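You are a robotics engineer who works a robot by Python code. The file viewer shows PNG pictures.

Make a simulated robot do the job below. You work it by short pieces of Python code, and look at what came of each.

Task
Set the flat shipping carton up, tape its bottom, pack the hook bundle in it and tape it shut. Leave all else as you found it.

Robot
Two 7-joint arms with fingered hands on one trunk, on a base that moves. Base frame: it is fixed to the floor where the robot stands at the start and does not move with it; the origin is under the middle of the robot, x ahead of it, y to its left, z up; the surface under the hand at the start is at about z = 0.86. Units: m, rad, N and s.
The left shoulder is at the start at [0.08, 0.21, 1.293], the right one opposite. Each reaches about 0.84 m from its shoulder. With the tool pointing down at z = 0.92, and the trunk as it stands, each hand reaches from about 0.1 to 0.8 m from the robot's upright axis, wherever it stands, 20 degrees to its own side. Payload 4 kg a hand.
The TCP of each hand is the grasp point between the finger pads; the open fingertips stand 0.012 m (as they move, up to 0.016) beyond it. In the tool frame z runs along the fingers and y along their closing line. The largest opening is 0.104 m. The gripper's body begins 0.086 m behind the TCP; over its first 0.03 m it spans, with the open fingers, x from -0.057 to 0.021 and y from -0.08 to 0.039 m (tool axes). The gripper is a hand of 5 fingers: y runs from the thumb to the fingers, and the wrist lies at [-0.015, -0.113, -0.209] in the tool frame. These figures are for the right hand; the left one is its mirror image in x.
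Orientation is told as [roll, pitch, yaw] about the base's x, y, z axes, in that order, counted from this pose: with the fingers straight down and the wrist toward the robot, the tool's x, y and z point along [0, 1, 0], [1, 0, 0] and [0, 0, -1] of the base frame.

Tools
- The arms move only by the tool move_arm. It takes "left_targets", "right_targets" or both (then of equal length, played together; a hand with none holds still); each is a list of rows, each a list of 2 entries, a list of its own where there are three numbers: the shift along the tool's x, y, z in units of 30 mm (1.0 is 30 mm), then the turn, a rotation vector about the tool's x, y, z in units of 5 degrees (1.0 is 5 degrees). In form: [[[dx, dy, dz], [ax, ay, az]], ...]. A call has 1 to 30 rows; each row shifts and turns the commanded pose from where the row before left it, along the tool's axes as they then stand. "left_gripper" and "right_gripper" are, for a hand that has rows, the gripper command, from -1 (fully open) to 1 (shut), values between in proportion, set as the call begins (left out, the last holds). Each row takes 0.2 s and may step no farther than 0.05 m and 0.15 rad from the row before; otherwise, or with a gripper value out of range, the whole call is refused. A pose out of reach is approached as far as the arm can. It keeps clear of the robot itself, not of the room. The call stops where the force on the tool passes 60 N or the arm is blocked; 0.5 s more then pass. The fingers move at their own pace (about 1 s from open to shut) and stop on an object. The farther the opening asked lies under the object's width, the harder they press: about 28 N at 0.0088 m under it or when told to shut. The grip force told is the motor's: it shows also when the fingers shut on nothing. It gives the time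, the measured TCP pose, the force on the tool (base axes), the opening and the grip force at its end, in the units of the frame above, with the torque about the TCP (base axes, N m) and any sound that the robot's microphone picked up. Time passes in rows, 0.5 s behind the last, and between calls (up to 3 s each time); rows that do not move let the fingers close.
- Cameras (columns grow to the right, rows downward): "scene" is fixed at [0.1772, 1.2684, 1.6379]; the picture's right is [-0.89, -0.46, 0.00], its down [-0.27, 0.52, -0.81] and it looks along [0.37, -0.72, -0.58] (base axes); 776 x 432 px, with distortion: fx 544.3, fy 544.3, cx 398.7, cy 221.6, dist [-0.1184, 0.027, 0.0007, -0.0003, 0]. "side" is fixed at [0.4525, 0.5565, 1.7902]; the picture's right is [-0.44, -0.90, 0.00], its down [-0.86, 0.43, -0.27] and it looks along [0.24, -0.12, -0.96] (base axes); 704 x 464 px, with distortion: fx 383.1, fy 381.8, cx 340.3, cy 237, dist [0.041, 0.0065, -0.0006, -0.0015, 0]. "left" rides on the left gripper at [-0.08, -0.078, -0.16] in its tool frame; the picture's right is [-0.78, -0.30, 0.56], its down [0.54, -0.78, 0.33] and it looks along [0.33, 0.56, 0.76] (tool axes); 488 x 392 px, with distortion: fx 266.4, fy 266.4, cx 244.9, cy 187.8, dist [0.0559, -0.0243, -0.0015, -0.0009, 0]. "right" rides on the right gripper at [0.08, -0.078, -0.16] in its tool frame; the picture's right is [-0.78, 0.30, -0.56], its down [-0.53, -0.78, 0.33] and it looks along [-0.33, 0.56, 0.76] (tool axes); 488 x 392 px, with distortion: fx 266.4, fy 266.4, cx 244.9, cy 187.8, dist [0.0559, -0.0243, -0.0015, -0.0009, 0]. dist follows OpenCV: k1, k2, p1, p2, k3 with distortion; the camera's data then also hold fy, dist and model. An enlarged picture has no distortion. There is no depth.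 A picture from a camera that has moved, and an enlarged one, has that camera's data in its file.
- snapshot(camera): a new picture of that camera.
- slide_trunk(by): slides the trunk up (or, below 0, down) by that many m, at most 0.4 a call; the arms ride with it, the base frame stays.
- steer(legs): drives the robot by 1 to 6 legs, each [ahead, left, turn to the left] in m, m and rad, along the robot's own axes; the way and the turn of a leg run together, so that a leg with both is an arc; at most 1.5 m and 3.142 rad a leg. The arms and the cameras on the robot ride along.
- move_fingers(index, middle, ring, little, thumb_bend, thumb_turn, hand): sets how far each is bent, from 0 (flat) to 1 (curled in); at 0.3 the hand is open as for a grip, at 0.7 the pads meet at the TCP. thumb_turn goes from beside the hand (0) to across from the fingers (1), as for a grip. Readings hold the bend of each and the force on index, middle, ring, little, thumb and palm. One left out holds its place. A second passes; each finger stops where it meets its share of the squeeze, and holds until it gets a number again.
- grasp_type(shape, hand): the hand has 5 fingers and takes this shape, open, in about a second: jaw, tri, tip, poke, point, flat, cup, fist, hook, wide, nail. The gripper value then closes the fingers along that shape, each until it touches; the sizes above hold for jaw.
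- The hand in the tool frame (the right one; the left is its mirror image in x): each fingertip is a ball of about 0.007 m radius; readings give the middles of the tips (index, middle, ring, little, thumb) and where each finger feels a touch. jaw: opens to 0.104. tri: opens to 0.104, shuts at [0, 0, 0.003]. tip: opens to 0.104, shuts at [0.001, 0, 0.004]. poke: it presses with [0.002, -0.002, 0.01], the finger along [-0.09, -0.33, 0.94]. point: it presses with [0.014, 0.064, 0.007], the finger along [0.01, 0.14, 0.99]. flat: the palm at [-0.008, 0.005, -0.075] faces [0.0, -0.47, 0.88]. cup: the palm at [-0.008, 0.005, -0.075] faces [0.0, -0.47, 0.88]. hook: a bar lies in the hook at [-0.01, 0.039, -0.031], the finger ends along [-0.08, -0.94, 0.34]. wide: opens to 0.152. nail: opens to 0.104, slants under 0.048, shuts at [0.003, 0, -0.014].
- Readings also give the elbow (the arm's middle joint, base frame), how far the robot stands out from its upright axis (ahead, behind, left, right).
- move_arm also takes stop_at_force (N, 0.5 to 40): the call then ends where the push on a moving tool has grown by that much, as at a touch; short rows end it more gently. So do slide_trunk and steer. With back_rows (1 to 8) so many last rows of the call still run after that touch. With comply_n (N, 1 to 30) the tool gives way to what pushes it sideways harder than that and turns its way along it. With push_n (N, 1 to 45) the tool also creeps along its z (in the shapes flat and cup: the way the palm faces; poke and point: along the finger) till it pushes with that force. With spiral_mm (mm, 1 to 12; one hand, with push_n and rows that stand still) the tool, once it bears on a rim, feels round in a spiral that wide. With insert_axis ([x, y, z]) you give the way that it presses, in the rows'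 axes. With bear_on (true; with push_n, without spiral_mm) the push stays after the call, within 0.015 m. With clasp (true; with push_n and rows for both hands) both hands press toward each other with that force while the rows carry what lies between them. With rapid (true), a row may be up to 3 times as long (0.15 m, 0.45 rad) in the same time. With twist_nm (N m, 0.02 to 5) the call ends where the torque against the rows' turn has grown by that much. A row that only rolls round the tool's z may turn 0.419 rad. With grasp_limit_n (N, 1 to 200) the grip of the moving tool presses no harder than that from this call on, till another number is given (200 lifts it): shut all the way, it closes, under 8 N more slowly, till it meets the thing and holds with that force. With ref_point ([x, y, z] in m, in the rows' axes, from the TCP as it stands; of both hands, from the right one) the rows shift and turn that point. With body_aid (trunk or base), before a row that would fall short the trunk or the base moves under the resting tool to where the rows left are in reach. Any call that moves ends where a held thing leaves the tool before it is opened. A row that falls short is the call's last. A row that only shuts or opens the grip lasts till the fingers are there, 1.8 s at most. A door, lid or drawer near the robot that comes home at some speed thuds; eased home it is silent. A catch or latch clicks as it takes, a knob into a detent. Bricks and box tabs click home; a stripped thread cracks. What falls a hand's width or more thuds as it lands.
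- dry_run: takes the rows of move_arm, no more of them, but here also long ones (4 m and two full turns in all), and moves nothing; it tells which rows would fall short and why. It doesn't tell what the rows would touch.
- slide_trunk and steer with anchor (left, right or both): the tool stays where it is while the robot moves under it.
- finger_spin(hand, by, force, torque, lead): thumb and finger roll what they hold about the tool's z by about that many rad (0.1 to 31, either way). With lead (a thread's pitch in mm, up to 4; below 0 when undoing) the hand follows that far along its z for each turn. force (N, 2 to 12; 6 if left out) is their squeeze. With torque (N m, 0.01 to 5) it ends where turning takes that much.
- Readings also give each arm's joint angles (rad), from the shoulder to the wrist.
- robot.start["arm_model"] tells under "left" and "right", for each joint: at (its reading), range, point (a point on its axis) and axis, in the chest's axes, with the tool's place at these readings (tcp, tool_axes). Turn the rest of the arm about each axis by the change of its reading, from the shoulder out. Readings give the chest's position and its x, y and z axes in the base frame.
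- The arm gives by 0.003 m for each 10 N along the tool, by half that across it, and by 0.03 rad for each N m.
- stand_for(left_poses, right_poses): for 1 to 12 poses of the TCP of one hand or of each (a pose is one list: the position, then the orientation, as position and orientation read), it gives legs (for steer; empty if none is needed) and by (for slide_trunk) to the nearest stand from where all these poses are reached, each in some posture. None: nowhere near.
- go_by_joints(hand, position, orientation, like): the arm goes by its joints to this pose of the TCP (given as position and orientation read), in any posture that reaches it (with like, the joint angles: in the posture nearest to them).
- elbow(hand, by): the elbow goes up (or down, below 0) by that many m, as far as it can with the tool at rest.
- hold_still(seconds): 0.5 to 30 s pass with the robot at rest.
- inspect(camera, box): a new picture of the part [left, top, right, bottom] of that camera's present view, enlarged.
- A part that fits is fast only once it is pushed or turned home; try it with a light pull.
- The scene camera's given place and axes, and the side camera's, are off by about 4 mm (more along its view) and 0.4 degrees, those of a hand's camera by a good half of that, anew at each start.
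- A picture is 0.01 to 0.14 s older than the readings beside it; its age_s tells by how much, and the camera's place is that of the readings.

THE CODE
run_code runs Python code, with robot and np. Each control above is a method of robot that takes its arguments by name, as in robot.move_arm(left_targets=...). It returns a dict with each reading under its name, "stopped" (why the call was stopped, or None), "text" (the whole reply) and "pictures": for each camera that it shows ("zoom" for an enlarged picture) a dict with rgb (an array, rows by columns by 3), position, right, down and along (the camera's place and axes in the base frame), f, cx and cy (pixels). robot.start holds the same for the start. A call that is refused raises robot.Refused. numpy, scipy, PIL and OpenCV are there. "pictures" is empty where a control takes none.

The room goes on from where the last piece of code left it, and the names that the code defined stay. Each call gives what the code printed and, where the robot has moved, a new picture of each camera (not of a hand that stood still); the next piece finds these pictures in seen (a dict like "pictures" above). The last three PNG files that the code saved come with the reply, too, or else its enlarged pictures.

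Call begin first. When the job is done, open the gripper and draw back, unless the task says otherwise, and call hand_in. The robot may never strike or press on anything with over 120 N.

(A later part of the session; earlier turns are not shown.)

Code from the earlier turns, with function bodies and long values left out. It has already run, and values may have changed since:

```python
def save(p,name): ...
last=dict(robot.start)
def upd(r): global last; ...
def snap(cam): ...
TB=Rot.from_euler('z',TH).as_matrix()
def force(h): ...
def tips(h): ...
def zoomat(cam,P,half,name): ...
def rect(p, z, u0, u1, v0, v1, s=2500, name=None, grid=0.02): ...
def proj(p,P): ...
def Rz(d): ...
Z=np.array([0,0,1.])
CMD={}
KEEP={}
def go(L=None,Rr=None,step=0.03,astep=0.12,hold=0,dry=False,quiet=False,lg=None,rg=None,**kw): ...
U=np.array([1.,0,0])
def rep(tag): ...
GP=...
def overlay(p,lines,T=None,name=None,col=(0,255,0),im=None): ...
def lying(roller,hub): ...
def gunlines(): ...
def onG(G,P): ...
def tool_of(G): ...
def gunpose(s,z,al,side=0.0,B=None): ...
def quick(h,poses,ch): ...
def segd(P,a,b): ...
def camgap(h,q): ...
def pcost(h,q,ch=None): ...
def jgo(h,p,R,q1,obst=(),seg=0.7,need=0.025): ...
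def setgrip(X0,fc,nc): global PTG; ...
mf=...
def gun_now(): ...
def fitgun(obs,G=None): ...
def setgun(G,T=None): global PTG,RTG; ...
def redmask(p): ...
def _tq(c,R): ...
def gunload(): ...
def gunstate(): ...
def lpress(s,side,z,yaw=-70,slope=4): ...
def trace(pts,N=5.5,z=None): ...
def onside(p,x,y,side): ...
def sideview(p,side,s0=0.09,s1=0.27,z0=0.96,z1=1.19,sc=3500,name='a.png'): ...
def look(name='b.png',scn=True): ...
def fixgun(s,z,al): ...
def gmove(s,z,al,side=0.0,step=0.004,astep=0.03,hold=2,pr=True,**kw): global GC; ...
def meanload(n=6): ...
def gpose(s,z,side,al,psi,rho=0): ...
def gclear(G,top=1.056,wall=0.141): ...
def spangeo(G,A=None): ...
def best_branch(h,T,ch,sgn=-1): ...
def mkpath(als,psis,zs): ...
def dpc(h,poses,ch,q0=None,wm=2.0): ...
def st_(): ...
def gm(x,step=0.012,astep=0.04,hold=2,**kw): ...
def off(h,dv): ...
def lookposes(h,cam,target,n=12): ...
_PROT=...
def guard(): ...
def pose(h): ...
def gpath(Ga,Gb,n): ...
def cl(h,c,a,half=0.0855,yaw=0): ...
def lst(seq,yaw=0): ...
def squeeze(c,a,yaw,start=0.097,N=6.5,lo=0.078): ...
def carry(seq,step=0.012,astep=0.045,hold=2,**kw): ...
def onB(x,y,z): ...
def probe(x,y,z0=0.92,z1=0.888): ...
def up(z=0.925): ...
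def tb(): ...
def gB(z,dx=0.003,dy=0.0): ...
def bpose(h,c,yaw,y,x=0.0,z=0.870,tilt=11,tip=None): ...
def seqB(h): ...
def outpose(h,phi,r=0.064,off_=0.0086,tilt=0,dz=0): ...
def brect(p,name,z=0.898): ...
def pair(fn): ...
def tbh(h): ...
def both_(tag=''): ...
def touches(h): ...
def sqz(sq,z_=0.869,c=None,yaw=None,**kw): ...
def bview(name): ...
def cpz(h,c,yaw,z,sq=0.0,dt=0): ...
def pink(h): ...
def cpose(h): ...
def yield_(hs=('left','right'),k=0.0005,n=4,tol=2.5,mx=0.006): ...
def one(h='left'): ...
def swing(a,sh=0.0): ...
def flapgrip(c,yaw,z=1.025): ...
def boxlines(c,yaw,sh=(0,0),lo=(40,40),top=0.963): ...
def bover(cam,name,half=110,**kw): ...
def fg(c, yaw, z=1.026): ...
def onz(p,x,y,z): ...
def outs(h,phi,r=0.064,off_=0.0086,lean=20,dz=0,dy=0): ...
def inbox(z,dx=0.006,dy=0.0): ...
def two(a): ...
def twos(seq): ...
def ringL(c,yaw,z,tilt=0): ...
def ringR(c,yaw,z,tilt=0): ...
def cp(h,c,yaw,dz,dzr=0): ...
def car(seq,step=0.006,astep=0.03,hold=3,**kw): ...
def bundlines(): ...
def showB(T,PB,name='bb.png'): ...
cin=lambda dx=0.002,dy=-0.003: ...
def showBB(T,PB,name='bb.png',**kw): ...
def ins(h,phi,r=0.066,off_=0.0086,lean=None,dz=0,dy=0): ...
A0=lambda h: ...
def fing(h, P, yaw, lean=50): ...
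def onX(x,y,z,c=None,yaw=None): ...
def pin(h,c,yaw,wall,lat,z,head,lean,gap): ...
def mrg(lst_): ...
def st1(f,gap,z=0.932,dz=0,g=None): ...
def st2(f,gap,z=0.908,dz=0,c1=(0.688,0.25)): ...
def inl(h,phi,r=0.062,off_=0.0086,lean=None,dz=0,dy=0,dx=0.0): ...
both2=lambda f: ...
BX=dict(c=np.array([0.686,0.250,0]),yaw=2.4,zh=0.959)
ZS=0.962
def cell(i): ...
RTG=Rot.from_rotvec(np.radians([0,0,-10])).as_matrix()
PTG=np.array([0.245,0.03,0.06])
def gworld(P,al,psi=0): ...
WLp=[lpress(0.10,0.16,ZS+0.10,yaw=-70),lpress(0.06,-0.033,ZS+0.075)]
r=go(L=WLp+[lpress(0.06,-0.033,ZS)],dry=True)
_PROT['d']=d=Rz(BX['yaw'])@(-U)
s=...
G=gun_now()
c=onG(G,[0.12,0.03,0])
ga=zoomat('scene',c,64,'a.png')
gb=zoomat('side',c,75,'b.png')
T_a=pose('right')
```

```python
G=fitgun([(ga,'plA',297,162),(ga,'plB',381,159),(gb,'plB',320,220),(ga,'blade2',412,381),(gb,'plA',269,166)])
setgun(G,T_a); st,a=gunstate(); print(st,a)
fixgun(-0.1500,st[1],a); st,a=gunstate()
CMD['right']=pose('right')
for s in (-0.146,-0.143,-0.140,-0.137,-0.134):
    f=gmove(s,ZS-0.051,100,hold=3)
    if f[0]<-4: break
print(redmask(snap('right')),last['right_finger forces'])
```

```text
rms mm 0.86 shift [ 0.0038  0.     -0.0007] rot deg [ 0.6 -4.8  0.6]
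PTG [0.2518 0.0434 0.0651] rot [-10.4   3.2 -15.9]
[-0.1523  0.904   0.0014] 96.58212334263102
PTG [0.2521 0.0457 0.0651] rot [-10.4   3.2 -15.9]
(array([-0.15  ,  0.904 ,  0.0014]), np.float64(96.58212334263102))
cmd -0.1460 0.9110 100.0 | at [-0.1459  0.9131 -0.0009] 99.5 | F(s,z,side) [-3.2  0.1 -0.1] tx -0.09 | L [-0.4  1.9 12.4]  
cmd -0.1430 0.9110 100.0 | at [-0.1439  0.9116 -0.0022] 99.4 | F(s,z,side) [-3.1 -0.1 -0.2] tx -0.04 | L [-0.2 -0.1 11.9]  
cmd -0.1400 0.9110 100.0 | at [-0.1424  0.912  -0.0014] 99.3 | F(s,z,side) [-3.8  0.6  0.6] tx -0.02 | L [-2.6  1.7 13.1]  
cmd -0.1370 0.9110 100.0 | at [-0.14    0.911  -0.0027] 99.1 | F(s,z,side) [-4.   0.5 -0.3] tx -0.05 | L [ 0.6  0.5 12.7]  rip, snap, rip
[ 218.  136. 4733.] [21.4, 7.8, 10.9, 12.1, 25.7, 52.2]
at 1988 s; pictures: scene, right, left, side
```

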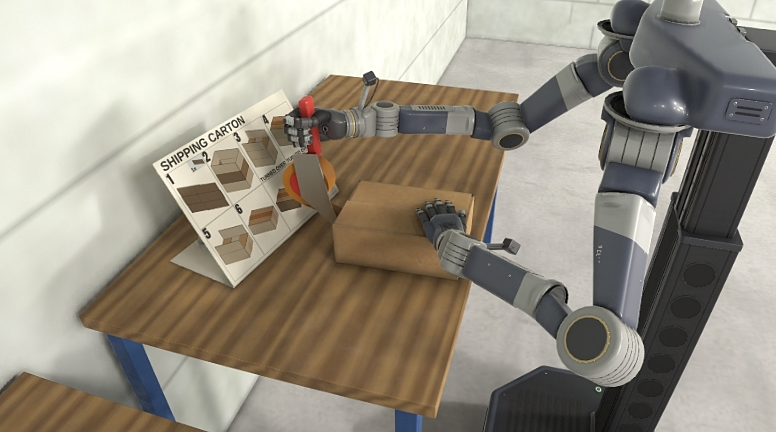

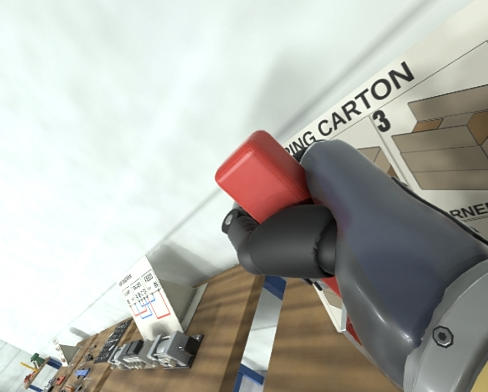

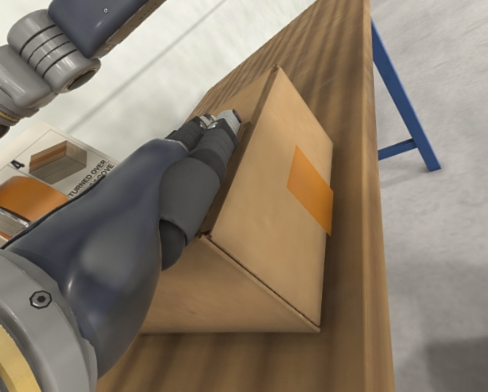

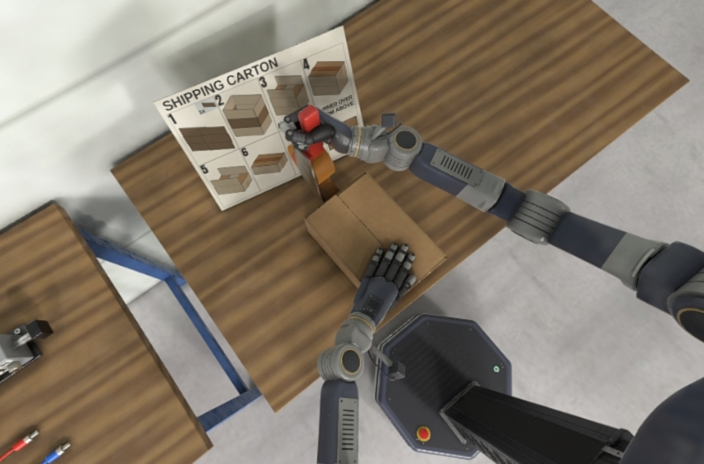

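```python
s=-0.136
for z in(ZS-0.044,ZS-0.036,ZS-0.027,ZS-0.018,ZS-0.010):
    f=gmove(s,z,100,step=0.004)
    s+=float(np.clip(0.6*0.003*(4.2+f[0]),-0.002,0.002))
z1=zoomat('scene',[0.84,0.25,0.96],32,'a.png');z2=zoomat('side',[0.84,0.25,0.96],40,'b.png')
```

```text
cmd -0.1360 0.9180 100.0 | at [-0.1385  0.9171 -0.0008] 99.1 | F(s,z,side) [-4.   0.5 -0.4] tx -0.08 | L [-0.8  0.4 13. ]  snap, rip
cmd -0.1357 0.9260 100.0 | at [-0.1382  0.9273 -0.0007] 99.1 | F(s,z,side) [-3.5 -0.4 -0.9] tx -0.10 | L [-0.2  0.  13.7]  
cmd -0.1345 0.9350 100.0 | at [-0.1375  0.9346 -0.0019] 99.1 | F(s,z,side) [-4.1  0.4 -0.1] tx -0.08 | L [ 0.3  0.6 12.7]  rip
cmd -0.1343 0.9440 100.0 | at [-0.1372  0.9442 -0.0012] 99.1 | F(s,z,side) [-3.7 -0.5  0.3] tx -0.02 | L [-0.7 -0.3 14. ]  
cmd -0.1334 0.9520 100.0 | at [-0.1351  0.9513 -0.0017] 98.9 | F(s,z,side) [-4.4  0.6 -0.1] tx -0.06 | L [-0.8 -0.  12.1]  rip
at 1995 s; pictures: scene, right, side, a.png, b.png
```

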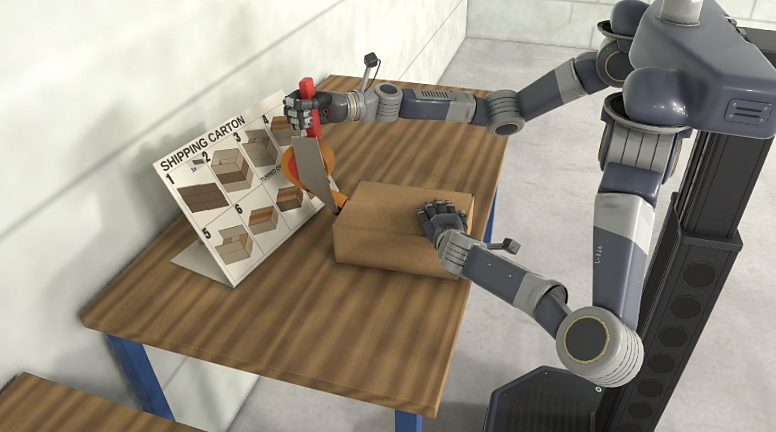

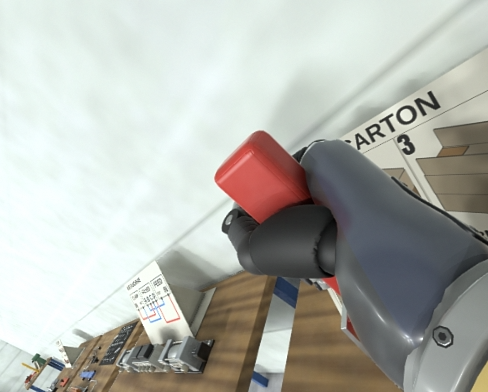

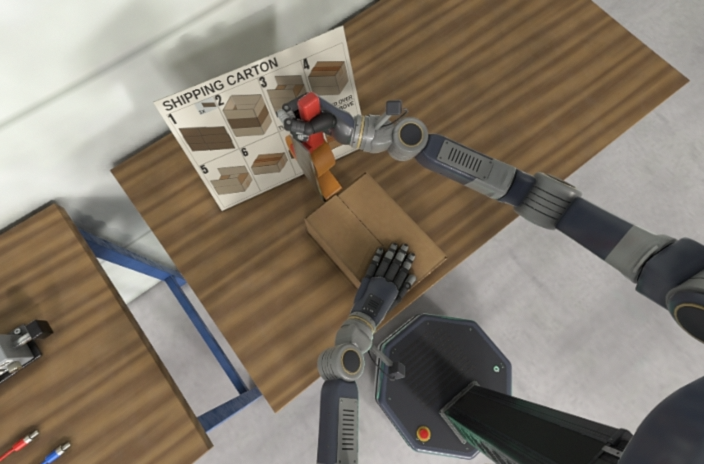

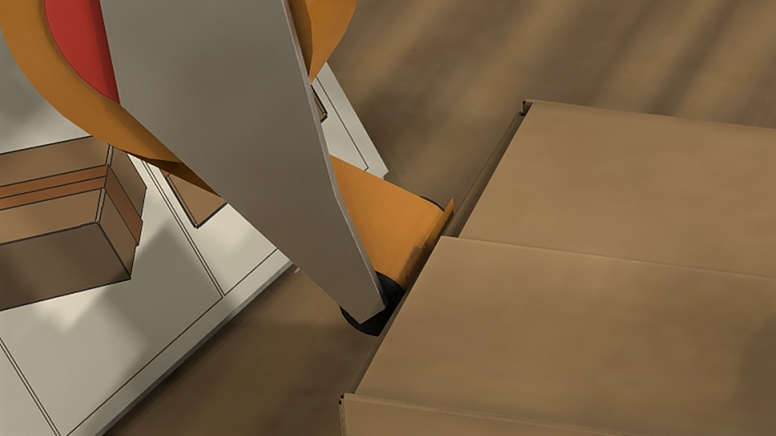

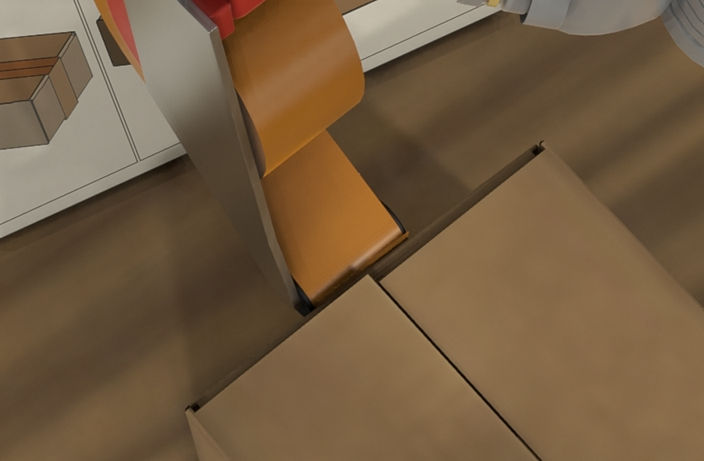

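```python
print('roller true',onside(z1,372,304,0.0265).round(4),'model',gunstate())
for s,z,al in((-0.133,ZS-0.004,100),(-0.132,ZS+0.003,99),(-0.130,ZS+0.007,96),(-0.126,ZS+0.009,91),(-0.120,ZS+0.010,85)):
    f=gmove(s,z,al,step=0.003)
    if np.abs(f).max()>14: print('HALT');break
z1=zoomat('scene',[0.82,0.25,0.97],32,'a.png');z2=zoomat('side',[0.82,0.25,0.97],40,'b.png')
```

```text
roller true [-0.1513  0.9498] model (array([-0.1351,  0.9513, -0.0017]), np.float64(98.94930855148792))
cmd -0.1330 0.9580 100.0 | at [-0.1345  0.9593 -0.0022] 99.1 | F(s,z,side) [-3.8  0.1 -0. ] tx -0.07 | L [-2.2  0.3 10.2]  
cmd -0.1320 0.9650 99.0 | at [-0.1326  0.97   -0.0013] 98.7 | F(s,z,side) [-3.1  3.1 -0.3] tx -0.10 | L [-0.3  0.9 12.9]  rip
cmd -0.1300 0.9690 96.0 | at [-0.1306  0.9712 -0.0005] 95.7 | F(s,z,side) [-3.   2.6 -0.9] tx -0.08 | L [-0.2 -0.6 13.1]  
cmd -0.1260 0.9710 91.0 | at [-0.1197  0.9754 -0.0025] 92.2 | F(s,z,side) [-1.   7.   0.7] tx 0.01 | L [-0.2  0.1 11.3]  
cmd -0.1200 0.9720 85.0 | at [-0.116   0.9724 -0.002 ] 86.0 | F(s,z,side) [0.2 1.4 0.6] tx 0.03 | L [-0.3 -1.  12. ]
at 2007 s; pictures: scene, right, left, side, a.png, b.png
```

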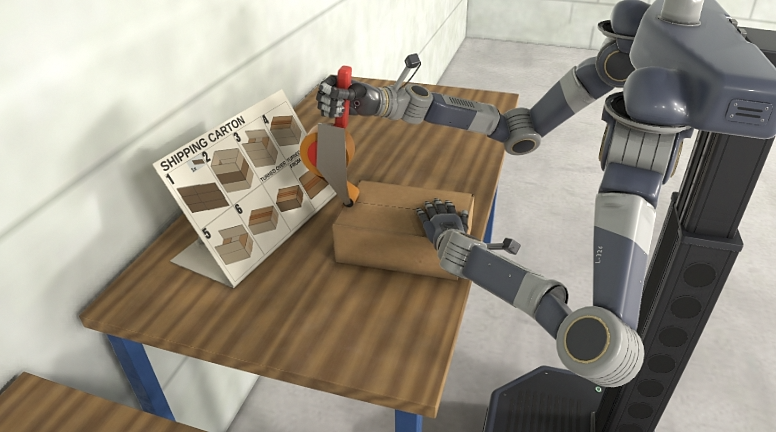

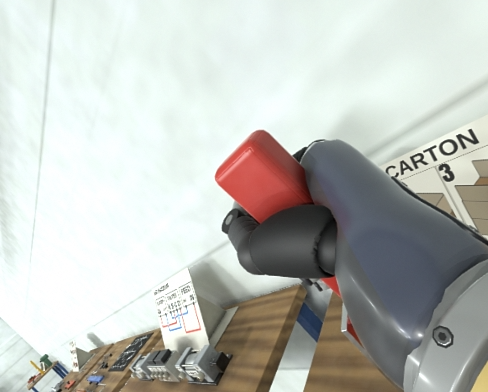

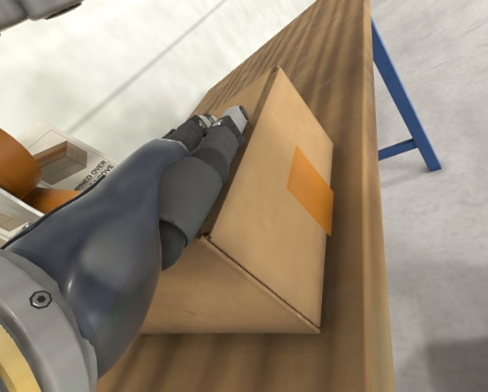

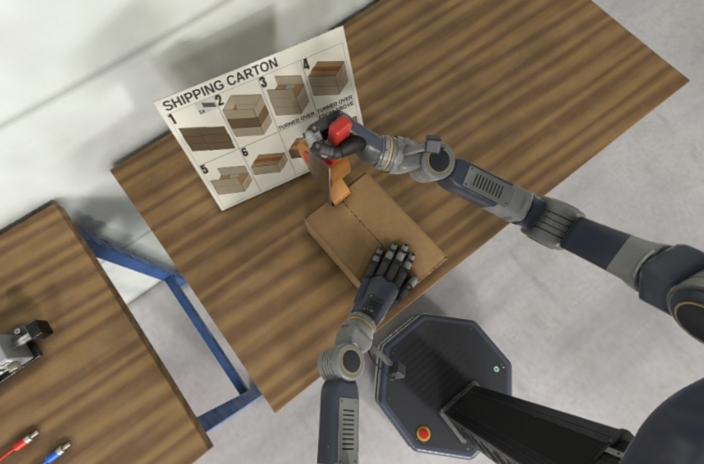

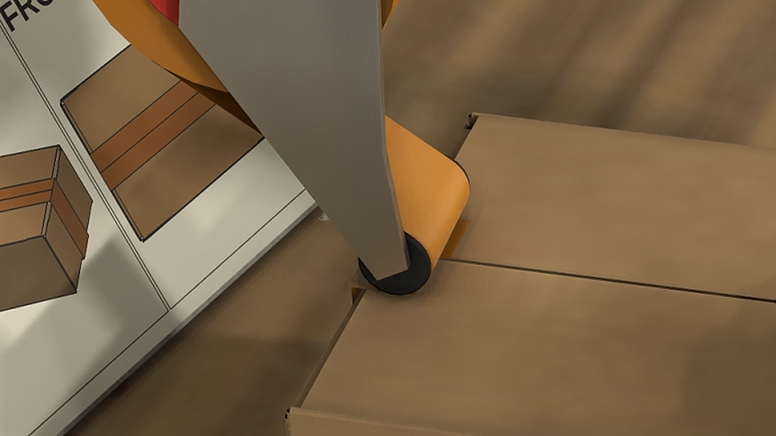

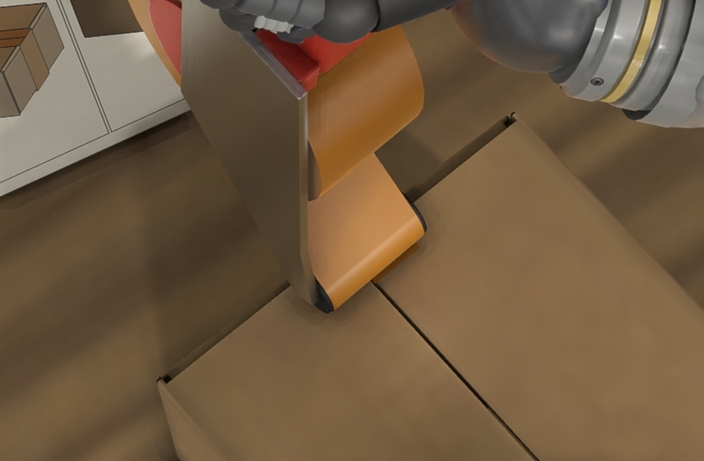

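```python
rt=onside(z1,395,263,0.0265); st,a=gunstate(); print('roller true',rt.round(4),'model',st,a)
cmdT=CMD['right']
fixgun(rt[0],st[1],a-np.degrees((st[0]-rt[0])/0.245))
Gc_=(cmdT[0]-cmdT[1]@RTG.T@PTG,cmdT[1]@RTG.T); e=Gc_[0]-BX['c']; GC=[e@d,e[2],np.degrees(np.arctan2(Gc_[1][2,0],Gc_[1][:,0]@d)),0]; print(GC)
f=gmove(GC[0]+0.001,GC[1]-0.002,GC[2],step=0.002)
s0=GC[0]
z=trace([(s0+0.008,80),(-0.105,76),(-0.088,72),(-0.07,68),(-0.05,66),(-0.03,65),(-0.012,65)],N=6)
z1=zoomat('scene',[0.77,0.25,0.97],45,'a.png');z2=zoomat('side',[0.77,0.25,0.97],55,'b.png')
```

```text
roller true [-0.1231  0.9759] model [-0.116   0.9724 -0.002 ] 86.03837747933066
PTG [0.2514 0.0459 0.0651] rot [-10.4   3.  -14.3]
(array([-0.1231,  0.9724, -0.002 ]), np.float64(84.36378827447894))
[np.float64(-0.12715936998416144), np.float64(0.9721297705188869), np.float64(83.32543221555743), 0]
cmd -0.1262 0.9701 83.3 | at [-0.1224  0.9756 -0.0014] 84.1 | F(s,z,side) [-0.1  8.4  0.5] tx -0.03 | L [ 0.1  0.1 12.7]  
cmd -0.1182 0.9701 80.0 | at [-0.1151  0.9729 -0.0041] 80.4 | F(s,z,side) [-0.4  7.6  0.1] tx -0.02 | L [ 0.7  1.1 13.2]  
cmd -0.1050 0.9707 76.0 | at [-0.1019  0.9724 -0.0037] 76.6 | F(s,z,side) [-0.3  5.4  0.7] tx 0.04 | L [ 0.2  0.4 11.4]  rip
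cmd -0.0880 0.9704 72.0 | at [-0.0839  0.9732 -0.0009] 72.8 | F(s,z,side) [-0.2  3.3  0.2] tx -0.01 | L [ 0.6  0.2 11.9]  
cmd -0.0700 0.9692 68.0 | at [-0.0664  0.9731 -0.0022] 68.3 | F(s,z,side) [-0.4  4.6  0.8] tx -0.04 | L [-0.9  0.8 12.7]  rip
cmd -0.0500 0.9685 66.0 | at [-0.0489  0.9731 -0.0016] 66.1 | F(s,z,side) [-0.2  7.  -0.3] tx -0.02 | L [-0.2 -0.9 11.1]  rip
cmd -0.0300 0.9691 65.0 | at [-0.029   0.9715 -0.0014] 65.1 | F(s,z,side) [0.3 7.2 0.1] tx -0.00 | L [ 0.   0.1 11.9]  rip
cmd -0.0120 0.9697 65.0 | at [-0.0122  0.9717 -0.0016] 65.1 | F(s,z,side) [-0.6  4.9  0.1] tx 0.01 | L [-0.6  0.4 11.2]  rip
at 2025 s; pictures: scene, right, side, a.png, b.png
```

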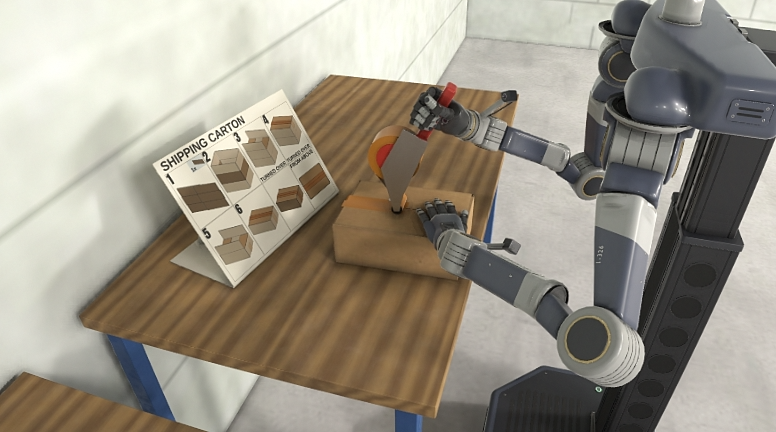

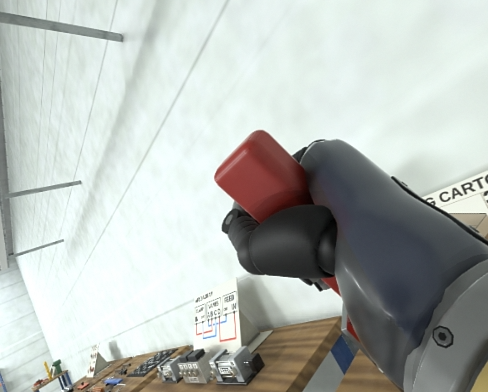

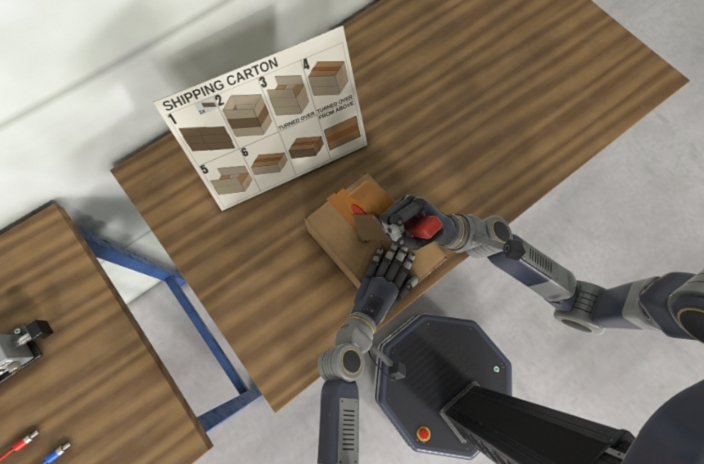

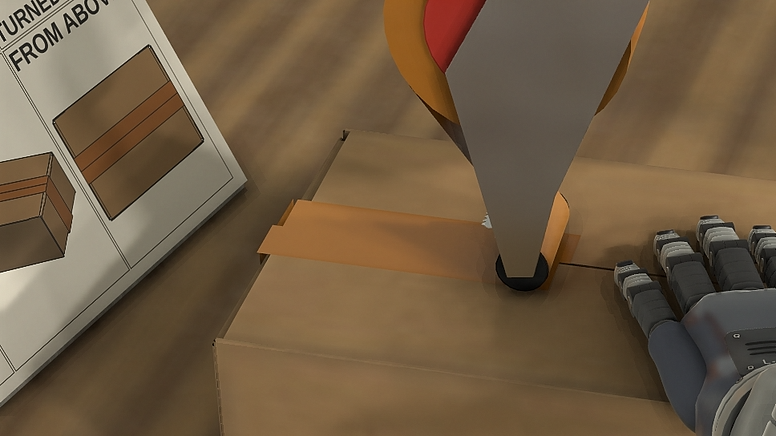

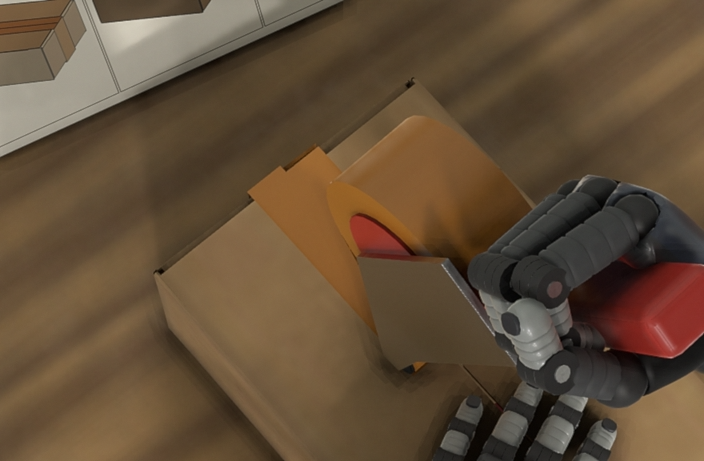

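```python
go(L=lpress(0.06,-0.033,ZS+0.02),step=0.004,hold=2,quiet=True);print(gunload()[0].round(1),force('left').round(1))
go(L=lpress(0.03,0.054,ZS+0.023,yaw=-80,slope=12),step=0.015,quiet=True)
upd(robot.elbow(hand='left',by=0.06));print(TB.T@last['left_elbow'])
for z in(0.010,0.004,0.0,-0.003,-0.006):
    go(L=lpress(0.03,0.054,ZS+z,yaw=-80,slope=12),step=0.004,hold=2,quiet=True);print(z,force('left').round(1),last['left_finger forces'],tips('left')[1])
    if force('left')[2]>8: break
ZL=ZS+z
z=trace([(0.008,63),(0.028,60),(0.048,57),(0.068,53),(0.088,49),(0.106,45),(0.12,42)],N=5.5)
print(last['right_joint angles'],(TB.T@last['right_elbow']).round(2),redmask(snap('right')))
z1=zoomat('scene',[0.60,0.25,0.98],50,'b.png');z2=zoomat('side',[0.62,0.25,0.98],70,'c.png')
z0=robot.inspect(camera='left',box=[230,0,410,144])['pictures']['zoom']; save(z0,'a.png')
```

```text
[0.2 7.3 0.4] [-0.9  0.1 -0.8]
[0.3583 0.7112 1.1985]
0.01 [-0.5  0.9  0.3] [0.0, 0.8, 0.0, 0.1, 0.0, 0.1] [0.6514 0.2994 0.971 ]
0.004 [-1.5  1.6  6. ] [1.3, 3.1, 1.2, 0.0, 0.0, 0.1] [0.6537 0.2996 0.9694]
0.0 [-1.1  1.1  7.3] [1.0, 6.5, 0.2, 0.1, 0.0, 0.0] [0.6537 0.3006 0.9692]
  !! off left 0.007 0.038
-0.003 [-0.5  0.1 11.8] [3.5, 7.6, 1.5, 0.0, 0.1, 0.0] [0.6523 0.3    0.9675]
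cmd 0.0080 0.9697 63.0 | at [ 0.0097  0.9713 -0.0025] 63.5 | F(s,z,side) [0.3 5.6 0.5] tx -0.01 | L [-1.  -0.9 14.3]  rip
cmd 0.0280 0.9698 60.0 | at [0.0309 0.9728 0.0004] 60.5 | F(s,z,side) [ 0.3  3.9 -0.2] tx 0.03 | L [-0.8 -0.6 13.4]  rip
cmd 0.0480 0.9687 57.0 | at [ 0.0484  0.9727 -0.0019] 57.0 | F(s,z,side) [ 0.3  5.5 -0.6] tx -0.03 | L [-0.7 -0.4 13.6]  
cmd 0.0680 0.9687 53.0 | at [ 0.0692  0.9712 -0.0032] 53.2 | F(s,z,side) [ 0.5  4.6 -0.2] tx -0.03 | L [-0.3  0.2 14.4]  rip
cmd 0.0880 0.9679 49.0 | at [ 0.0895  0.9709 -0.0011] 49.3 | F(s,z,side) [-0.1  4.6 -0. ] tx -0.05 | L [-0.3 -0.3 13.9]  rip
cmd 0.1060 0.9669 45.0 | at [ 0.1085  0.9712 -0.0018] 45.0 | F(s,z,side) [-0.2  4.2 -0.1] tx -0.04 | L [ 0.8 -0.7 13.9]  rip
cmd 0.1200 0.9654 42.0 | at [ 0.121   0.9693 -0.0029] 41.7 | F(s,z,side) [0.2 4.9 0.3] tx -0.05 | L [ 0.6 -0.  13.6]  rip
[0.072, -0.649, -0.483, 2.056, 2.21, -1.11, -1.55] [0.08 0.02 1.04] [ 217.1  134.  4214. ]
at 2053 s; pictures: scene, right, left, side, b.png, c.png, a.png
```

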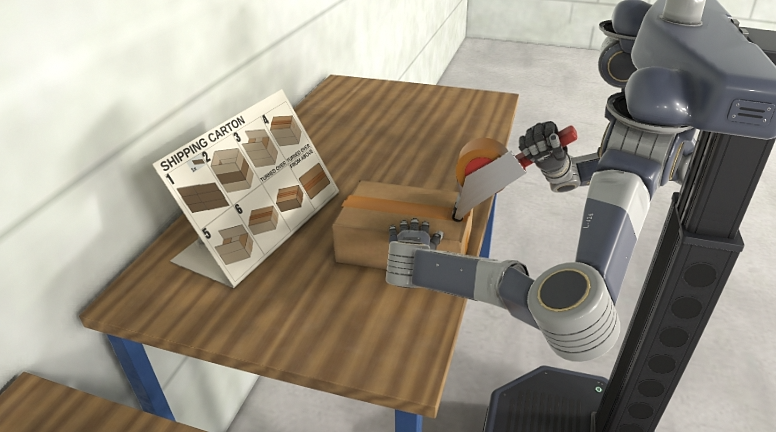

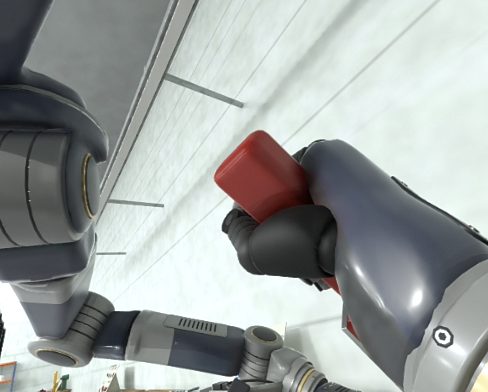

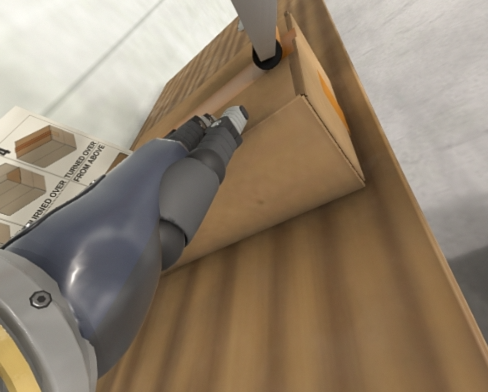

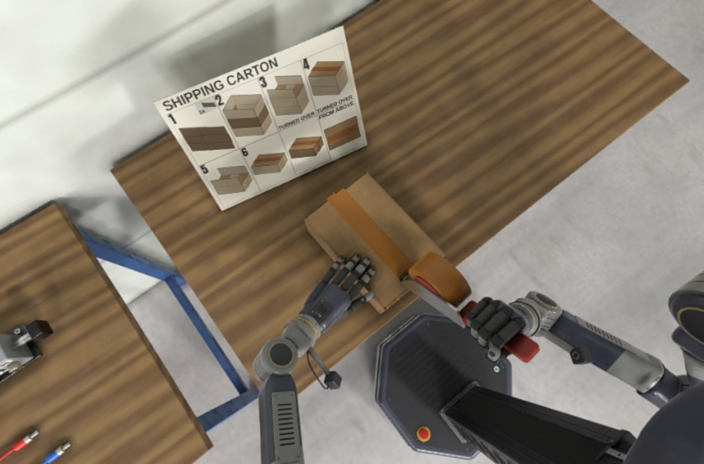

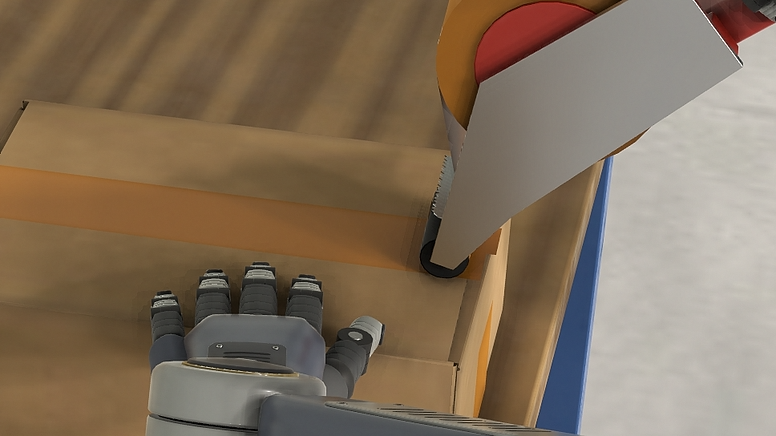

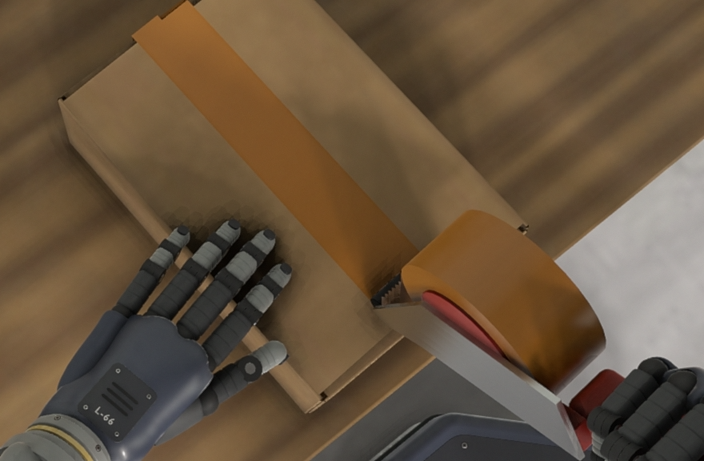

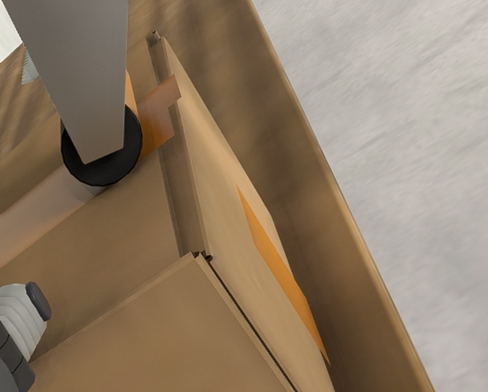

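```python
print('roller true',onside(z1,444,257,0.0265).round(4),onside(z0,102,146,0.0265).round(4),'model',gunstate(),'plB',onside(z1,742,65,0.029).round(4), (lambda e:(e@d,e[2]))(onG(gun_now(),GP['plB'])-BX['c']))
print('corner',onside(z0,211,257,0.092).round(4))
for s,z,al in [(0.130,ZS+0.0035,39),(0.136,ZS+0.0035,36),(0.140,ZS+0.003,33),(0.1435,ZS+0.0015,30),(0.147,ZS-0.002,26)]:
    f=gmove(s,z,al,step=0.003)
    if np.abs(f).max()>12: print('HALT');break
z0=robot.inspect(camera='left',box=[230,0,410,144])['pictures']['zoom']; save(z0,'a.png')
z1=zoomat('scene',[0.55,0.25,0.97],36,'b.png')
```

```text
roller true [0.1183 0.9774] [0.1187 0.9732] model (array([ 0.121 ,  0.9693, -0.0029]), np.float64(41.71520852382557)) plB [0.245  1.1054] (np.float64(0.249441541268492), np.float64(1.0982800924805975))
corner [0.1364 0.958 ]
cmd 0.1300 0.9655 39.0 | at [ 0.1319  0.9684 -0.0025] 38.9 | F(s,z,side) [-0.2  4.5 -0.1] tx -0.02 | L [ 0.7 -0.5 13.5]  
cmd 0.1360 0.9655 36.0 | at [ 0.1375  0.9693 -0.0014] 36.0 | F(s,z,side) [-0.1  4.1  0.1] tx 0.03 | L [ 1.1 -0.1 13.7]  
cmd 0.1400 0.9650 33.0 | at [ 0.1465  0.9649 -0.0023] 34.2 | F(s,z,side) [ 1.4  2.  -1. ] tx -0.02 | L [ 1.3 -0.3 13.5]  
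cmd 0.1435 0.9635 30.0 | at [0.1484 0.9622 0.0006] 31.5 | F(s,z,side) [ 0.9  0.5 -0.1] tx -0.02 | L [ 0.5 -1.5 13.5]  
cmd 0.1470 0.9600 26.0 | at [ 0.1506  0.9619 -0.001 ] 26.6 | F(s,z,side) [0.3 0.  1. ] tx 0.04 | L [-0.1  0.  13.9]
at 2064 s; pictures: scene, right, side, a.png, b.png
```

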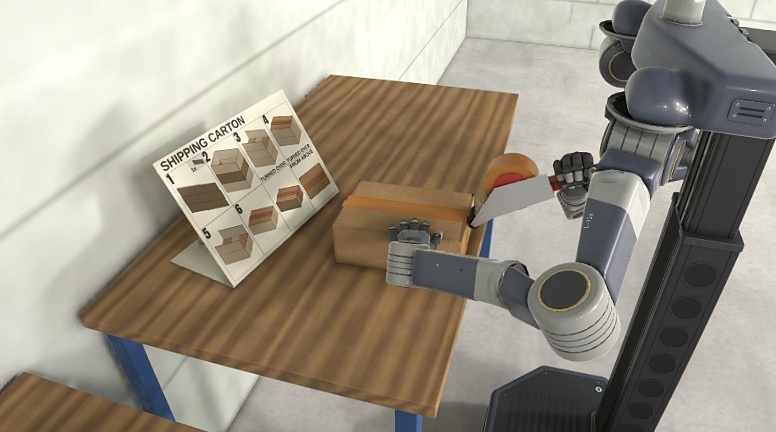

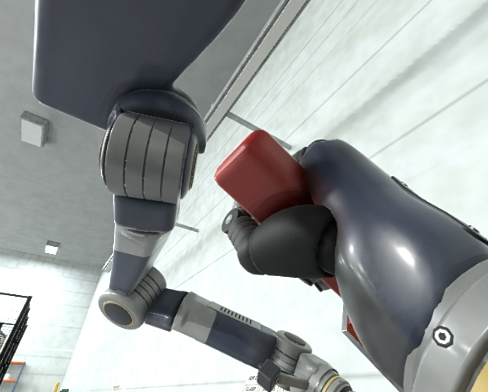

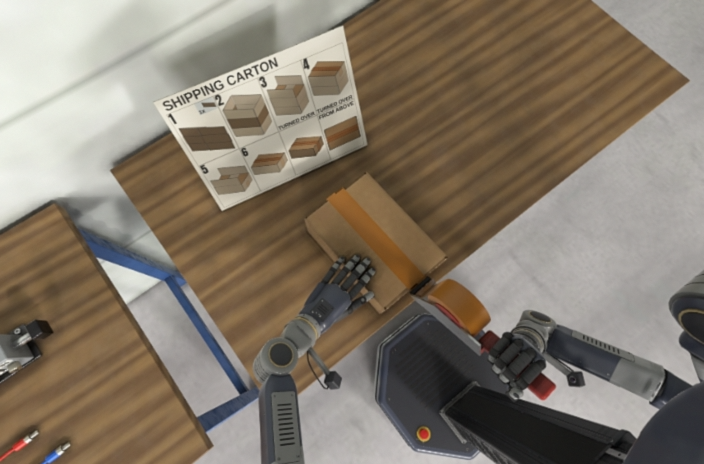

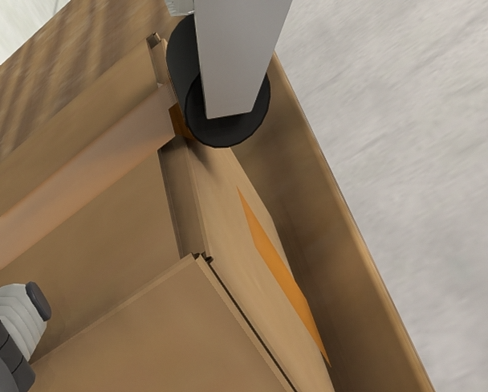

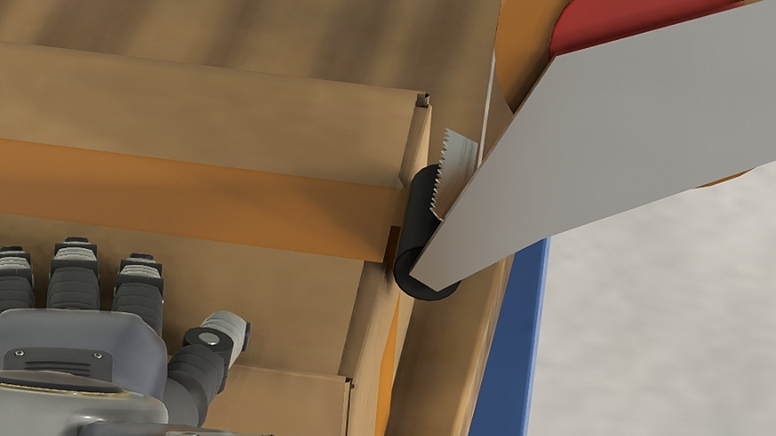

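```python
print('roller true',onside(z1,427,269,0.0265).round(4),onside(z0,227,105,0.0265).round(4),'model',gunstate())
for s in (0.1465,0.1445,0.1425,0.141,0.139):
    f=gmove(s,ZS-0.007,23,step=0.002)
    if f[0]>4: break
for z in [-0.013,-0.020,-0.027,-0.034,-0.041,-0.047]:
    s+=float(np.clip(0.6*0.0012*(f[0]-4.8),-0.002,0.002))
    f=gmove(s,ZS+z,22,step=0.003)
    if np.abs(f).max()>10: print('HALT');break
z0=robot.inspect(camera='left',box=[270,50,410,162])['pictures']['zoom']; save(z0,'a.png')
z1=zoomat('scene',[0.55,0.25,0.93],36,'b.png')
print(last['right_joint angles'],(TB.T@last['right_elbow']).round(2))
```

```text
roller true [0.1527 0.9663] [0.1525 0.9608] model (array([ 0.1506,  0.9619, -0.001 ]), np.float64(26.58280108844825))
cmd 0.1465 0.9550 23.0 | at [ 0.1483  0.9574 -0.0001] 23.4 | F(s,z,side) [-0.4 -0.6  0.5] tx 0.04 | L [ 0.4  0.6 13.2]  
cmd 0.1445 0.9550 23.0 | at [ 0.1496  0.9559 -0.0001] 23.9 | F(s,z,side) [ 1.7 -0.2 -0.1] tx 0.01 | L [ 0.4 -0.5 13.6]  
cmd 0.1425 0.9550 23.0 | at [ 0.1469  0.9551 -0.0004] 24.0 | F(s,z,side) [3.  0.3 0.8] tx -0.01 | L [ 1.4 -1.9 13.7]  
cmd 0.1410 0.9550 23.0 | at [ 0.146   0.9548 -0.001 ] 24.2 | F(s,z,side) [ 3.2  0.1 -0.2] tx 0.01 | L [ 0.2 -0.  15.1]  
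cmd 0.1390 0.9550 23.0 | at [ 0.1447  0.9543 -0.0015] 24.4 | F(s,z,side) [4.7 0.5 0.2] tx -0.03 | L [ 0.9  0.4 13.5]  rip
cmd 0.1389 0.9490 22.0 | at [ 0.146   0.9484 -0.002 ] 23.2 | F(s,z,side) [4.5 0.6 0.3] tx -0.02 | L [ 0.6 -0.8 14.9]  rip
cmd 0.1387 0.9420 22.0 | at [ 0.1458  0.9412 -0.0008] 23.4 | F(s,z,side) [4.5 0.5 0.8] tx -0.01 | L [ 1.4 -0.1 14. ]  
cmd 0.1385 0.9350 22.0 | at [ 0.1445  0.9341 -0.0017] 23.2 | F(s,z,side) [ 4.7  0.6 -0.7] tx -0.04 | L [-0.3 -0.5 13.3]  
cmd 0.1384 0.9280 22.0 | at [ 0.1465  0.9272 -0.0024] 23.4 | F(s,z,side) [4.2 0.3 0.4] tx -0.01 | L [ 0.4 -0.5 13.4]  rip
cmd 0.1379 0.9210 22.0 | at [ 0.145   0.9186 -0.0013] 23.4 | F(s,z,side) [4.9 0.5 0.3] tx -0.02 | L [ 0.6  1.7 12.6]  
cmd 0.1380 0.9150 22.0 | at [ 0.1448  0.9138 -0.0019] 23.3 | F(s,z,side) [ 3.7  0.  -0.5] tx -0.04 | L [ 1.3  0.2 12.2]  snap, rip
[0.052, -0.635, -0.394, 1.627, 2.239, -1.649, -2.056] [0.08 0.01 1.04]
at 2080 s; pictures: scene, right, side, a.png, b.png
```

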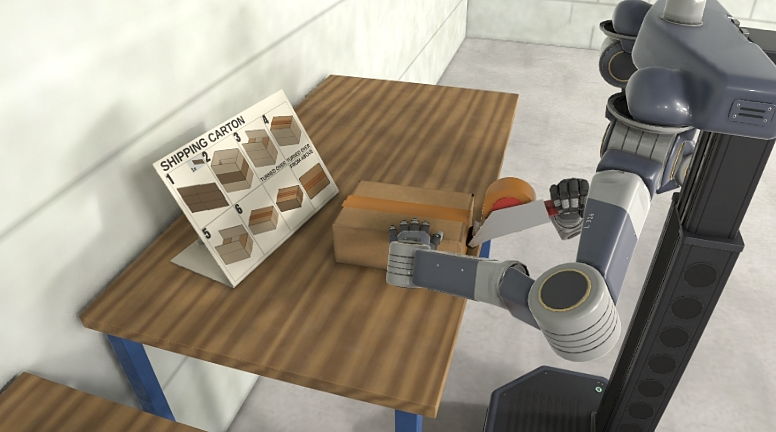

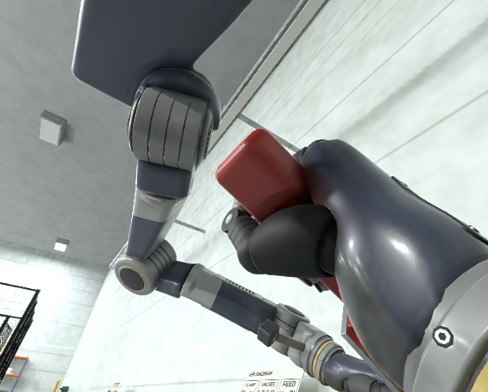

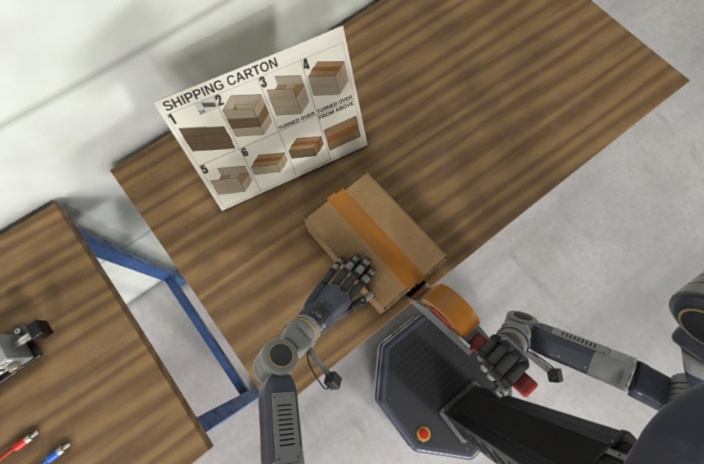

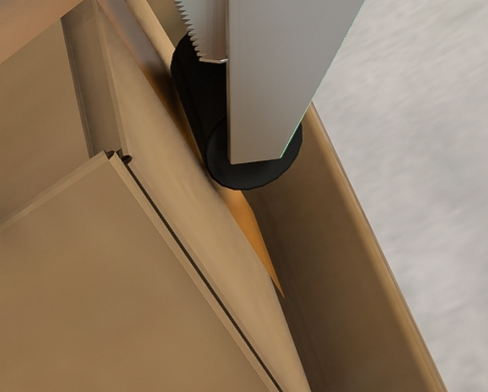

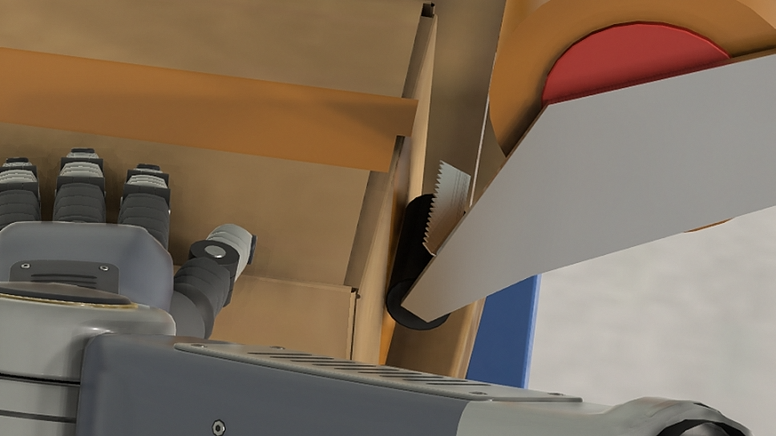

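```python
print('roller true',onside(z1,419,302,0.0265).round(4),onside(z0,254,148,0.0265).round(4),'model',gunstate())
for s,z in [(0.143,ZS-0.047),(0.150,ZS-0.047),(0.160,ZS-0.045),(0.172,ZS-0.042)]:
    f=gmove(s,z,22,step=0.003)
z0=robot.inspect(camera='left',box=[290,50,430,162])['pictures']['zoom']; save(z0,'a.png')
z1=zoomat('scene',[0.53,0.25,0.92],30,'b.png')
z2=zoomat('side',[0.53,0.25,0.92],36,'c.png')
```

```text
roller true [0.1521 0.9111] [0.1517 0.907 ] model (array([ 0.1448,  0.9138, -0.0019]), np.float64(23.337460212667526))
cmd 0.1430 0.9150 22.0 | at [0.1461 0.9177 0.0005] 22.5 | F(s,z,side) [1.2 0.3 0.4] tx 0.03 | L [ 0.6 -1.  14.1]  
cmd 0.1500 0.9150 22.0 | at [0.1525 0.9174 0.0006] 22.4 | F(s,z,side) [ 0.1 -0.1  0.1] tx 0.04 | L [-0.8 -0.5 14.8]  
cmd 0.1600 0.9170 22.0 | at [0.1618 0.9194 0.    ] 22.3 | F(s,z,side) [0.3 0.2 0.2] tx -0.01 | L [-1.3  0.1 13. ]  
cmd 0.1720 0.9200 22.0 | at [ 0.1748  0.9236 -0.0008] 22.3 | F(s,z,side) [ 0.2  0.  -0.1] tx 0.04 | L [ 0.2  0.2 13.1]
at 2086 s; pictures: scene, right, side, a.png, b.png, c.png
```

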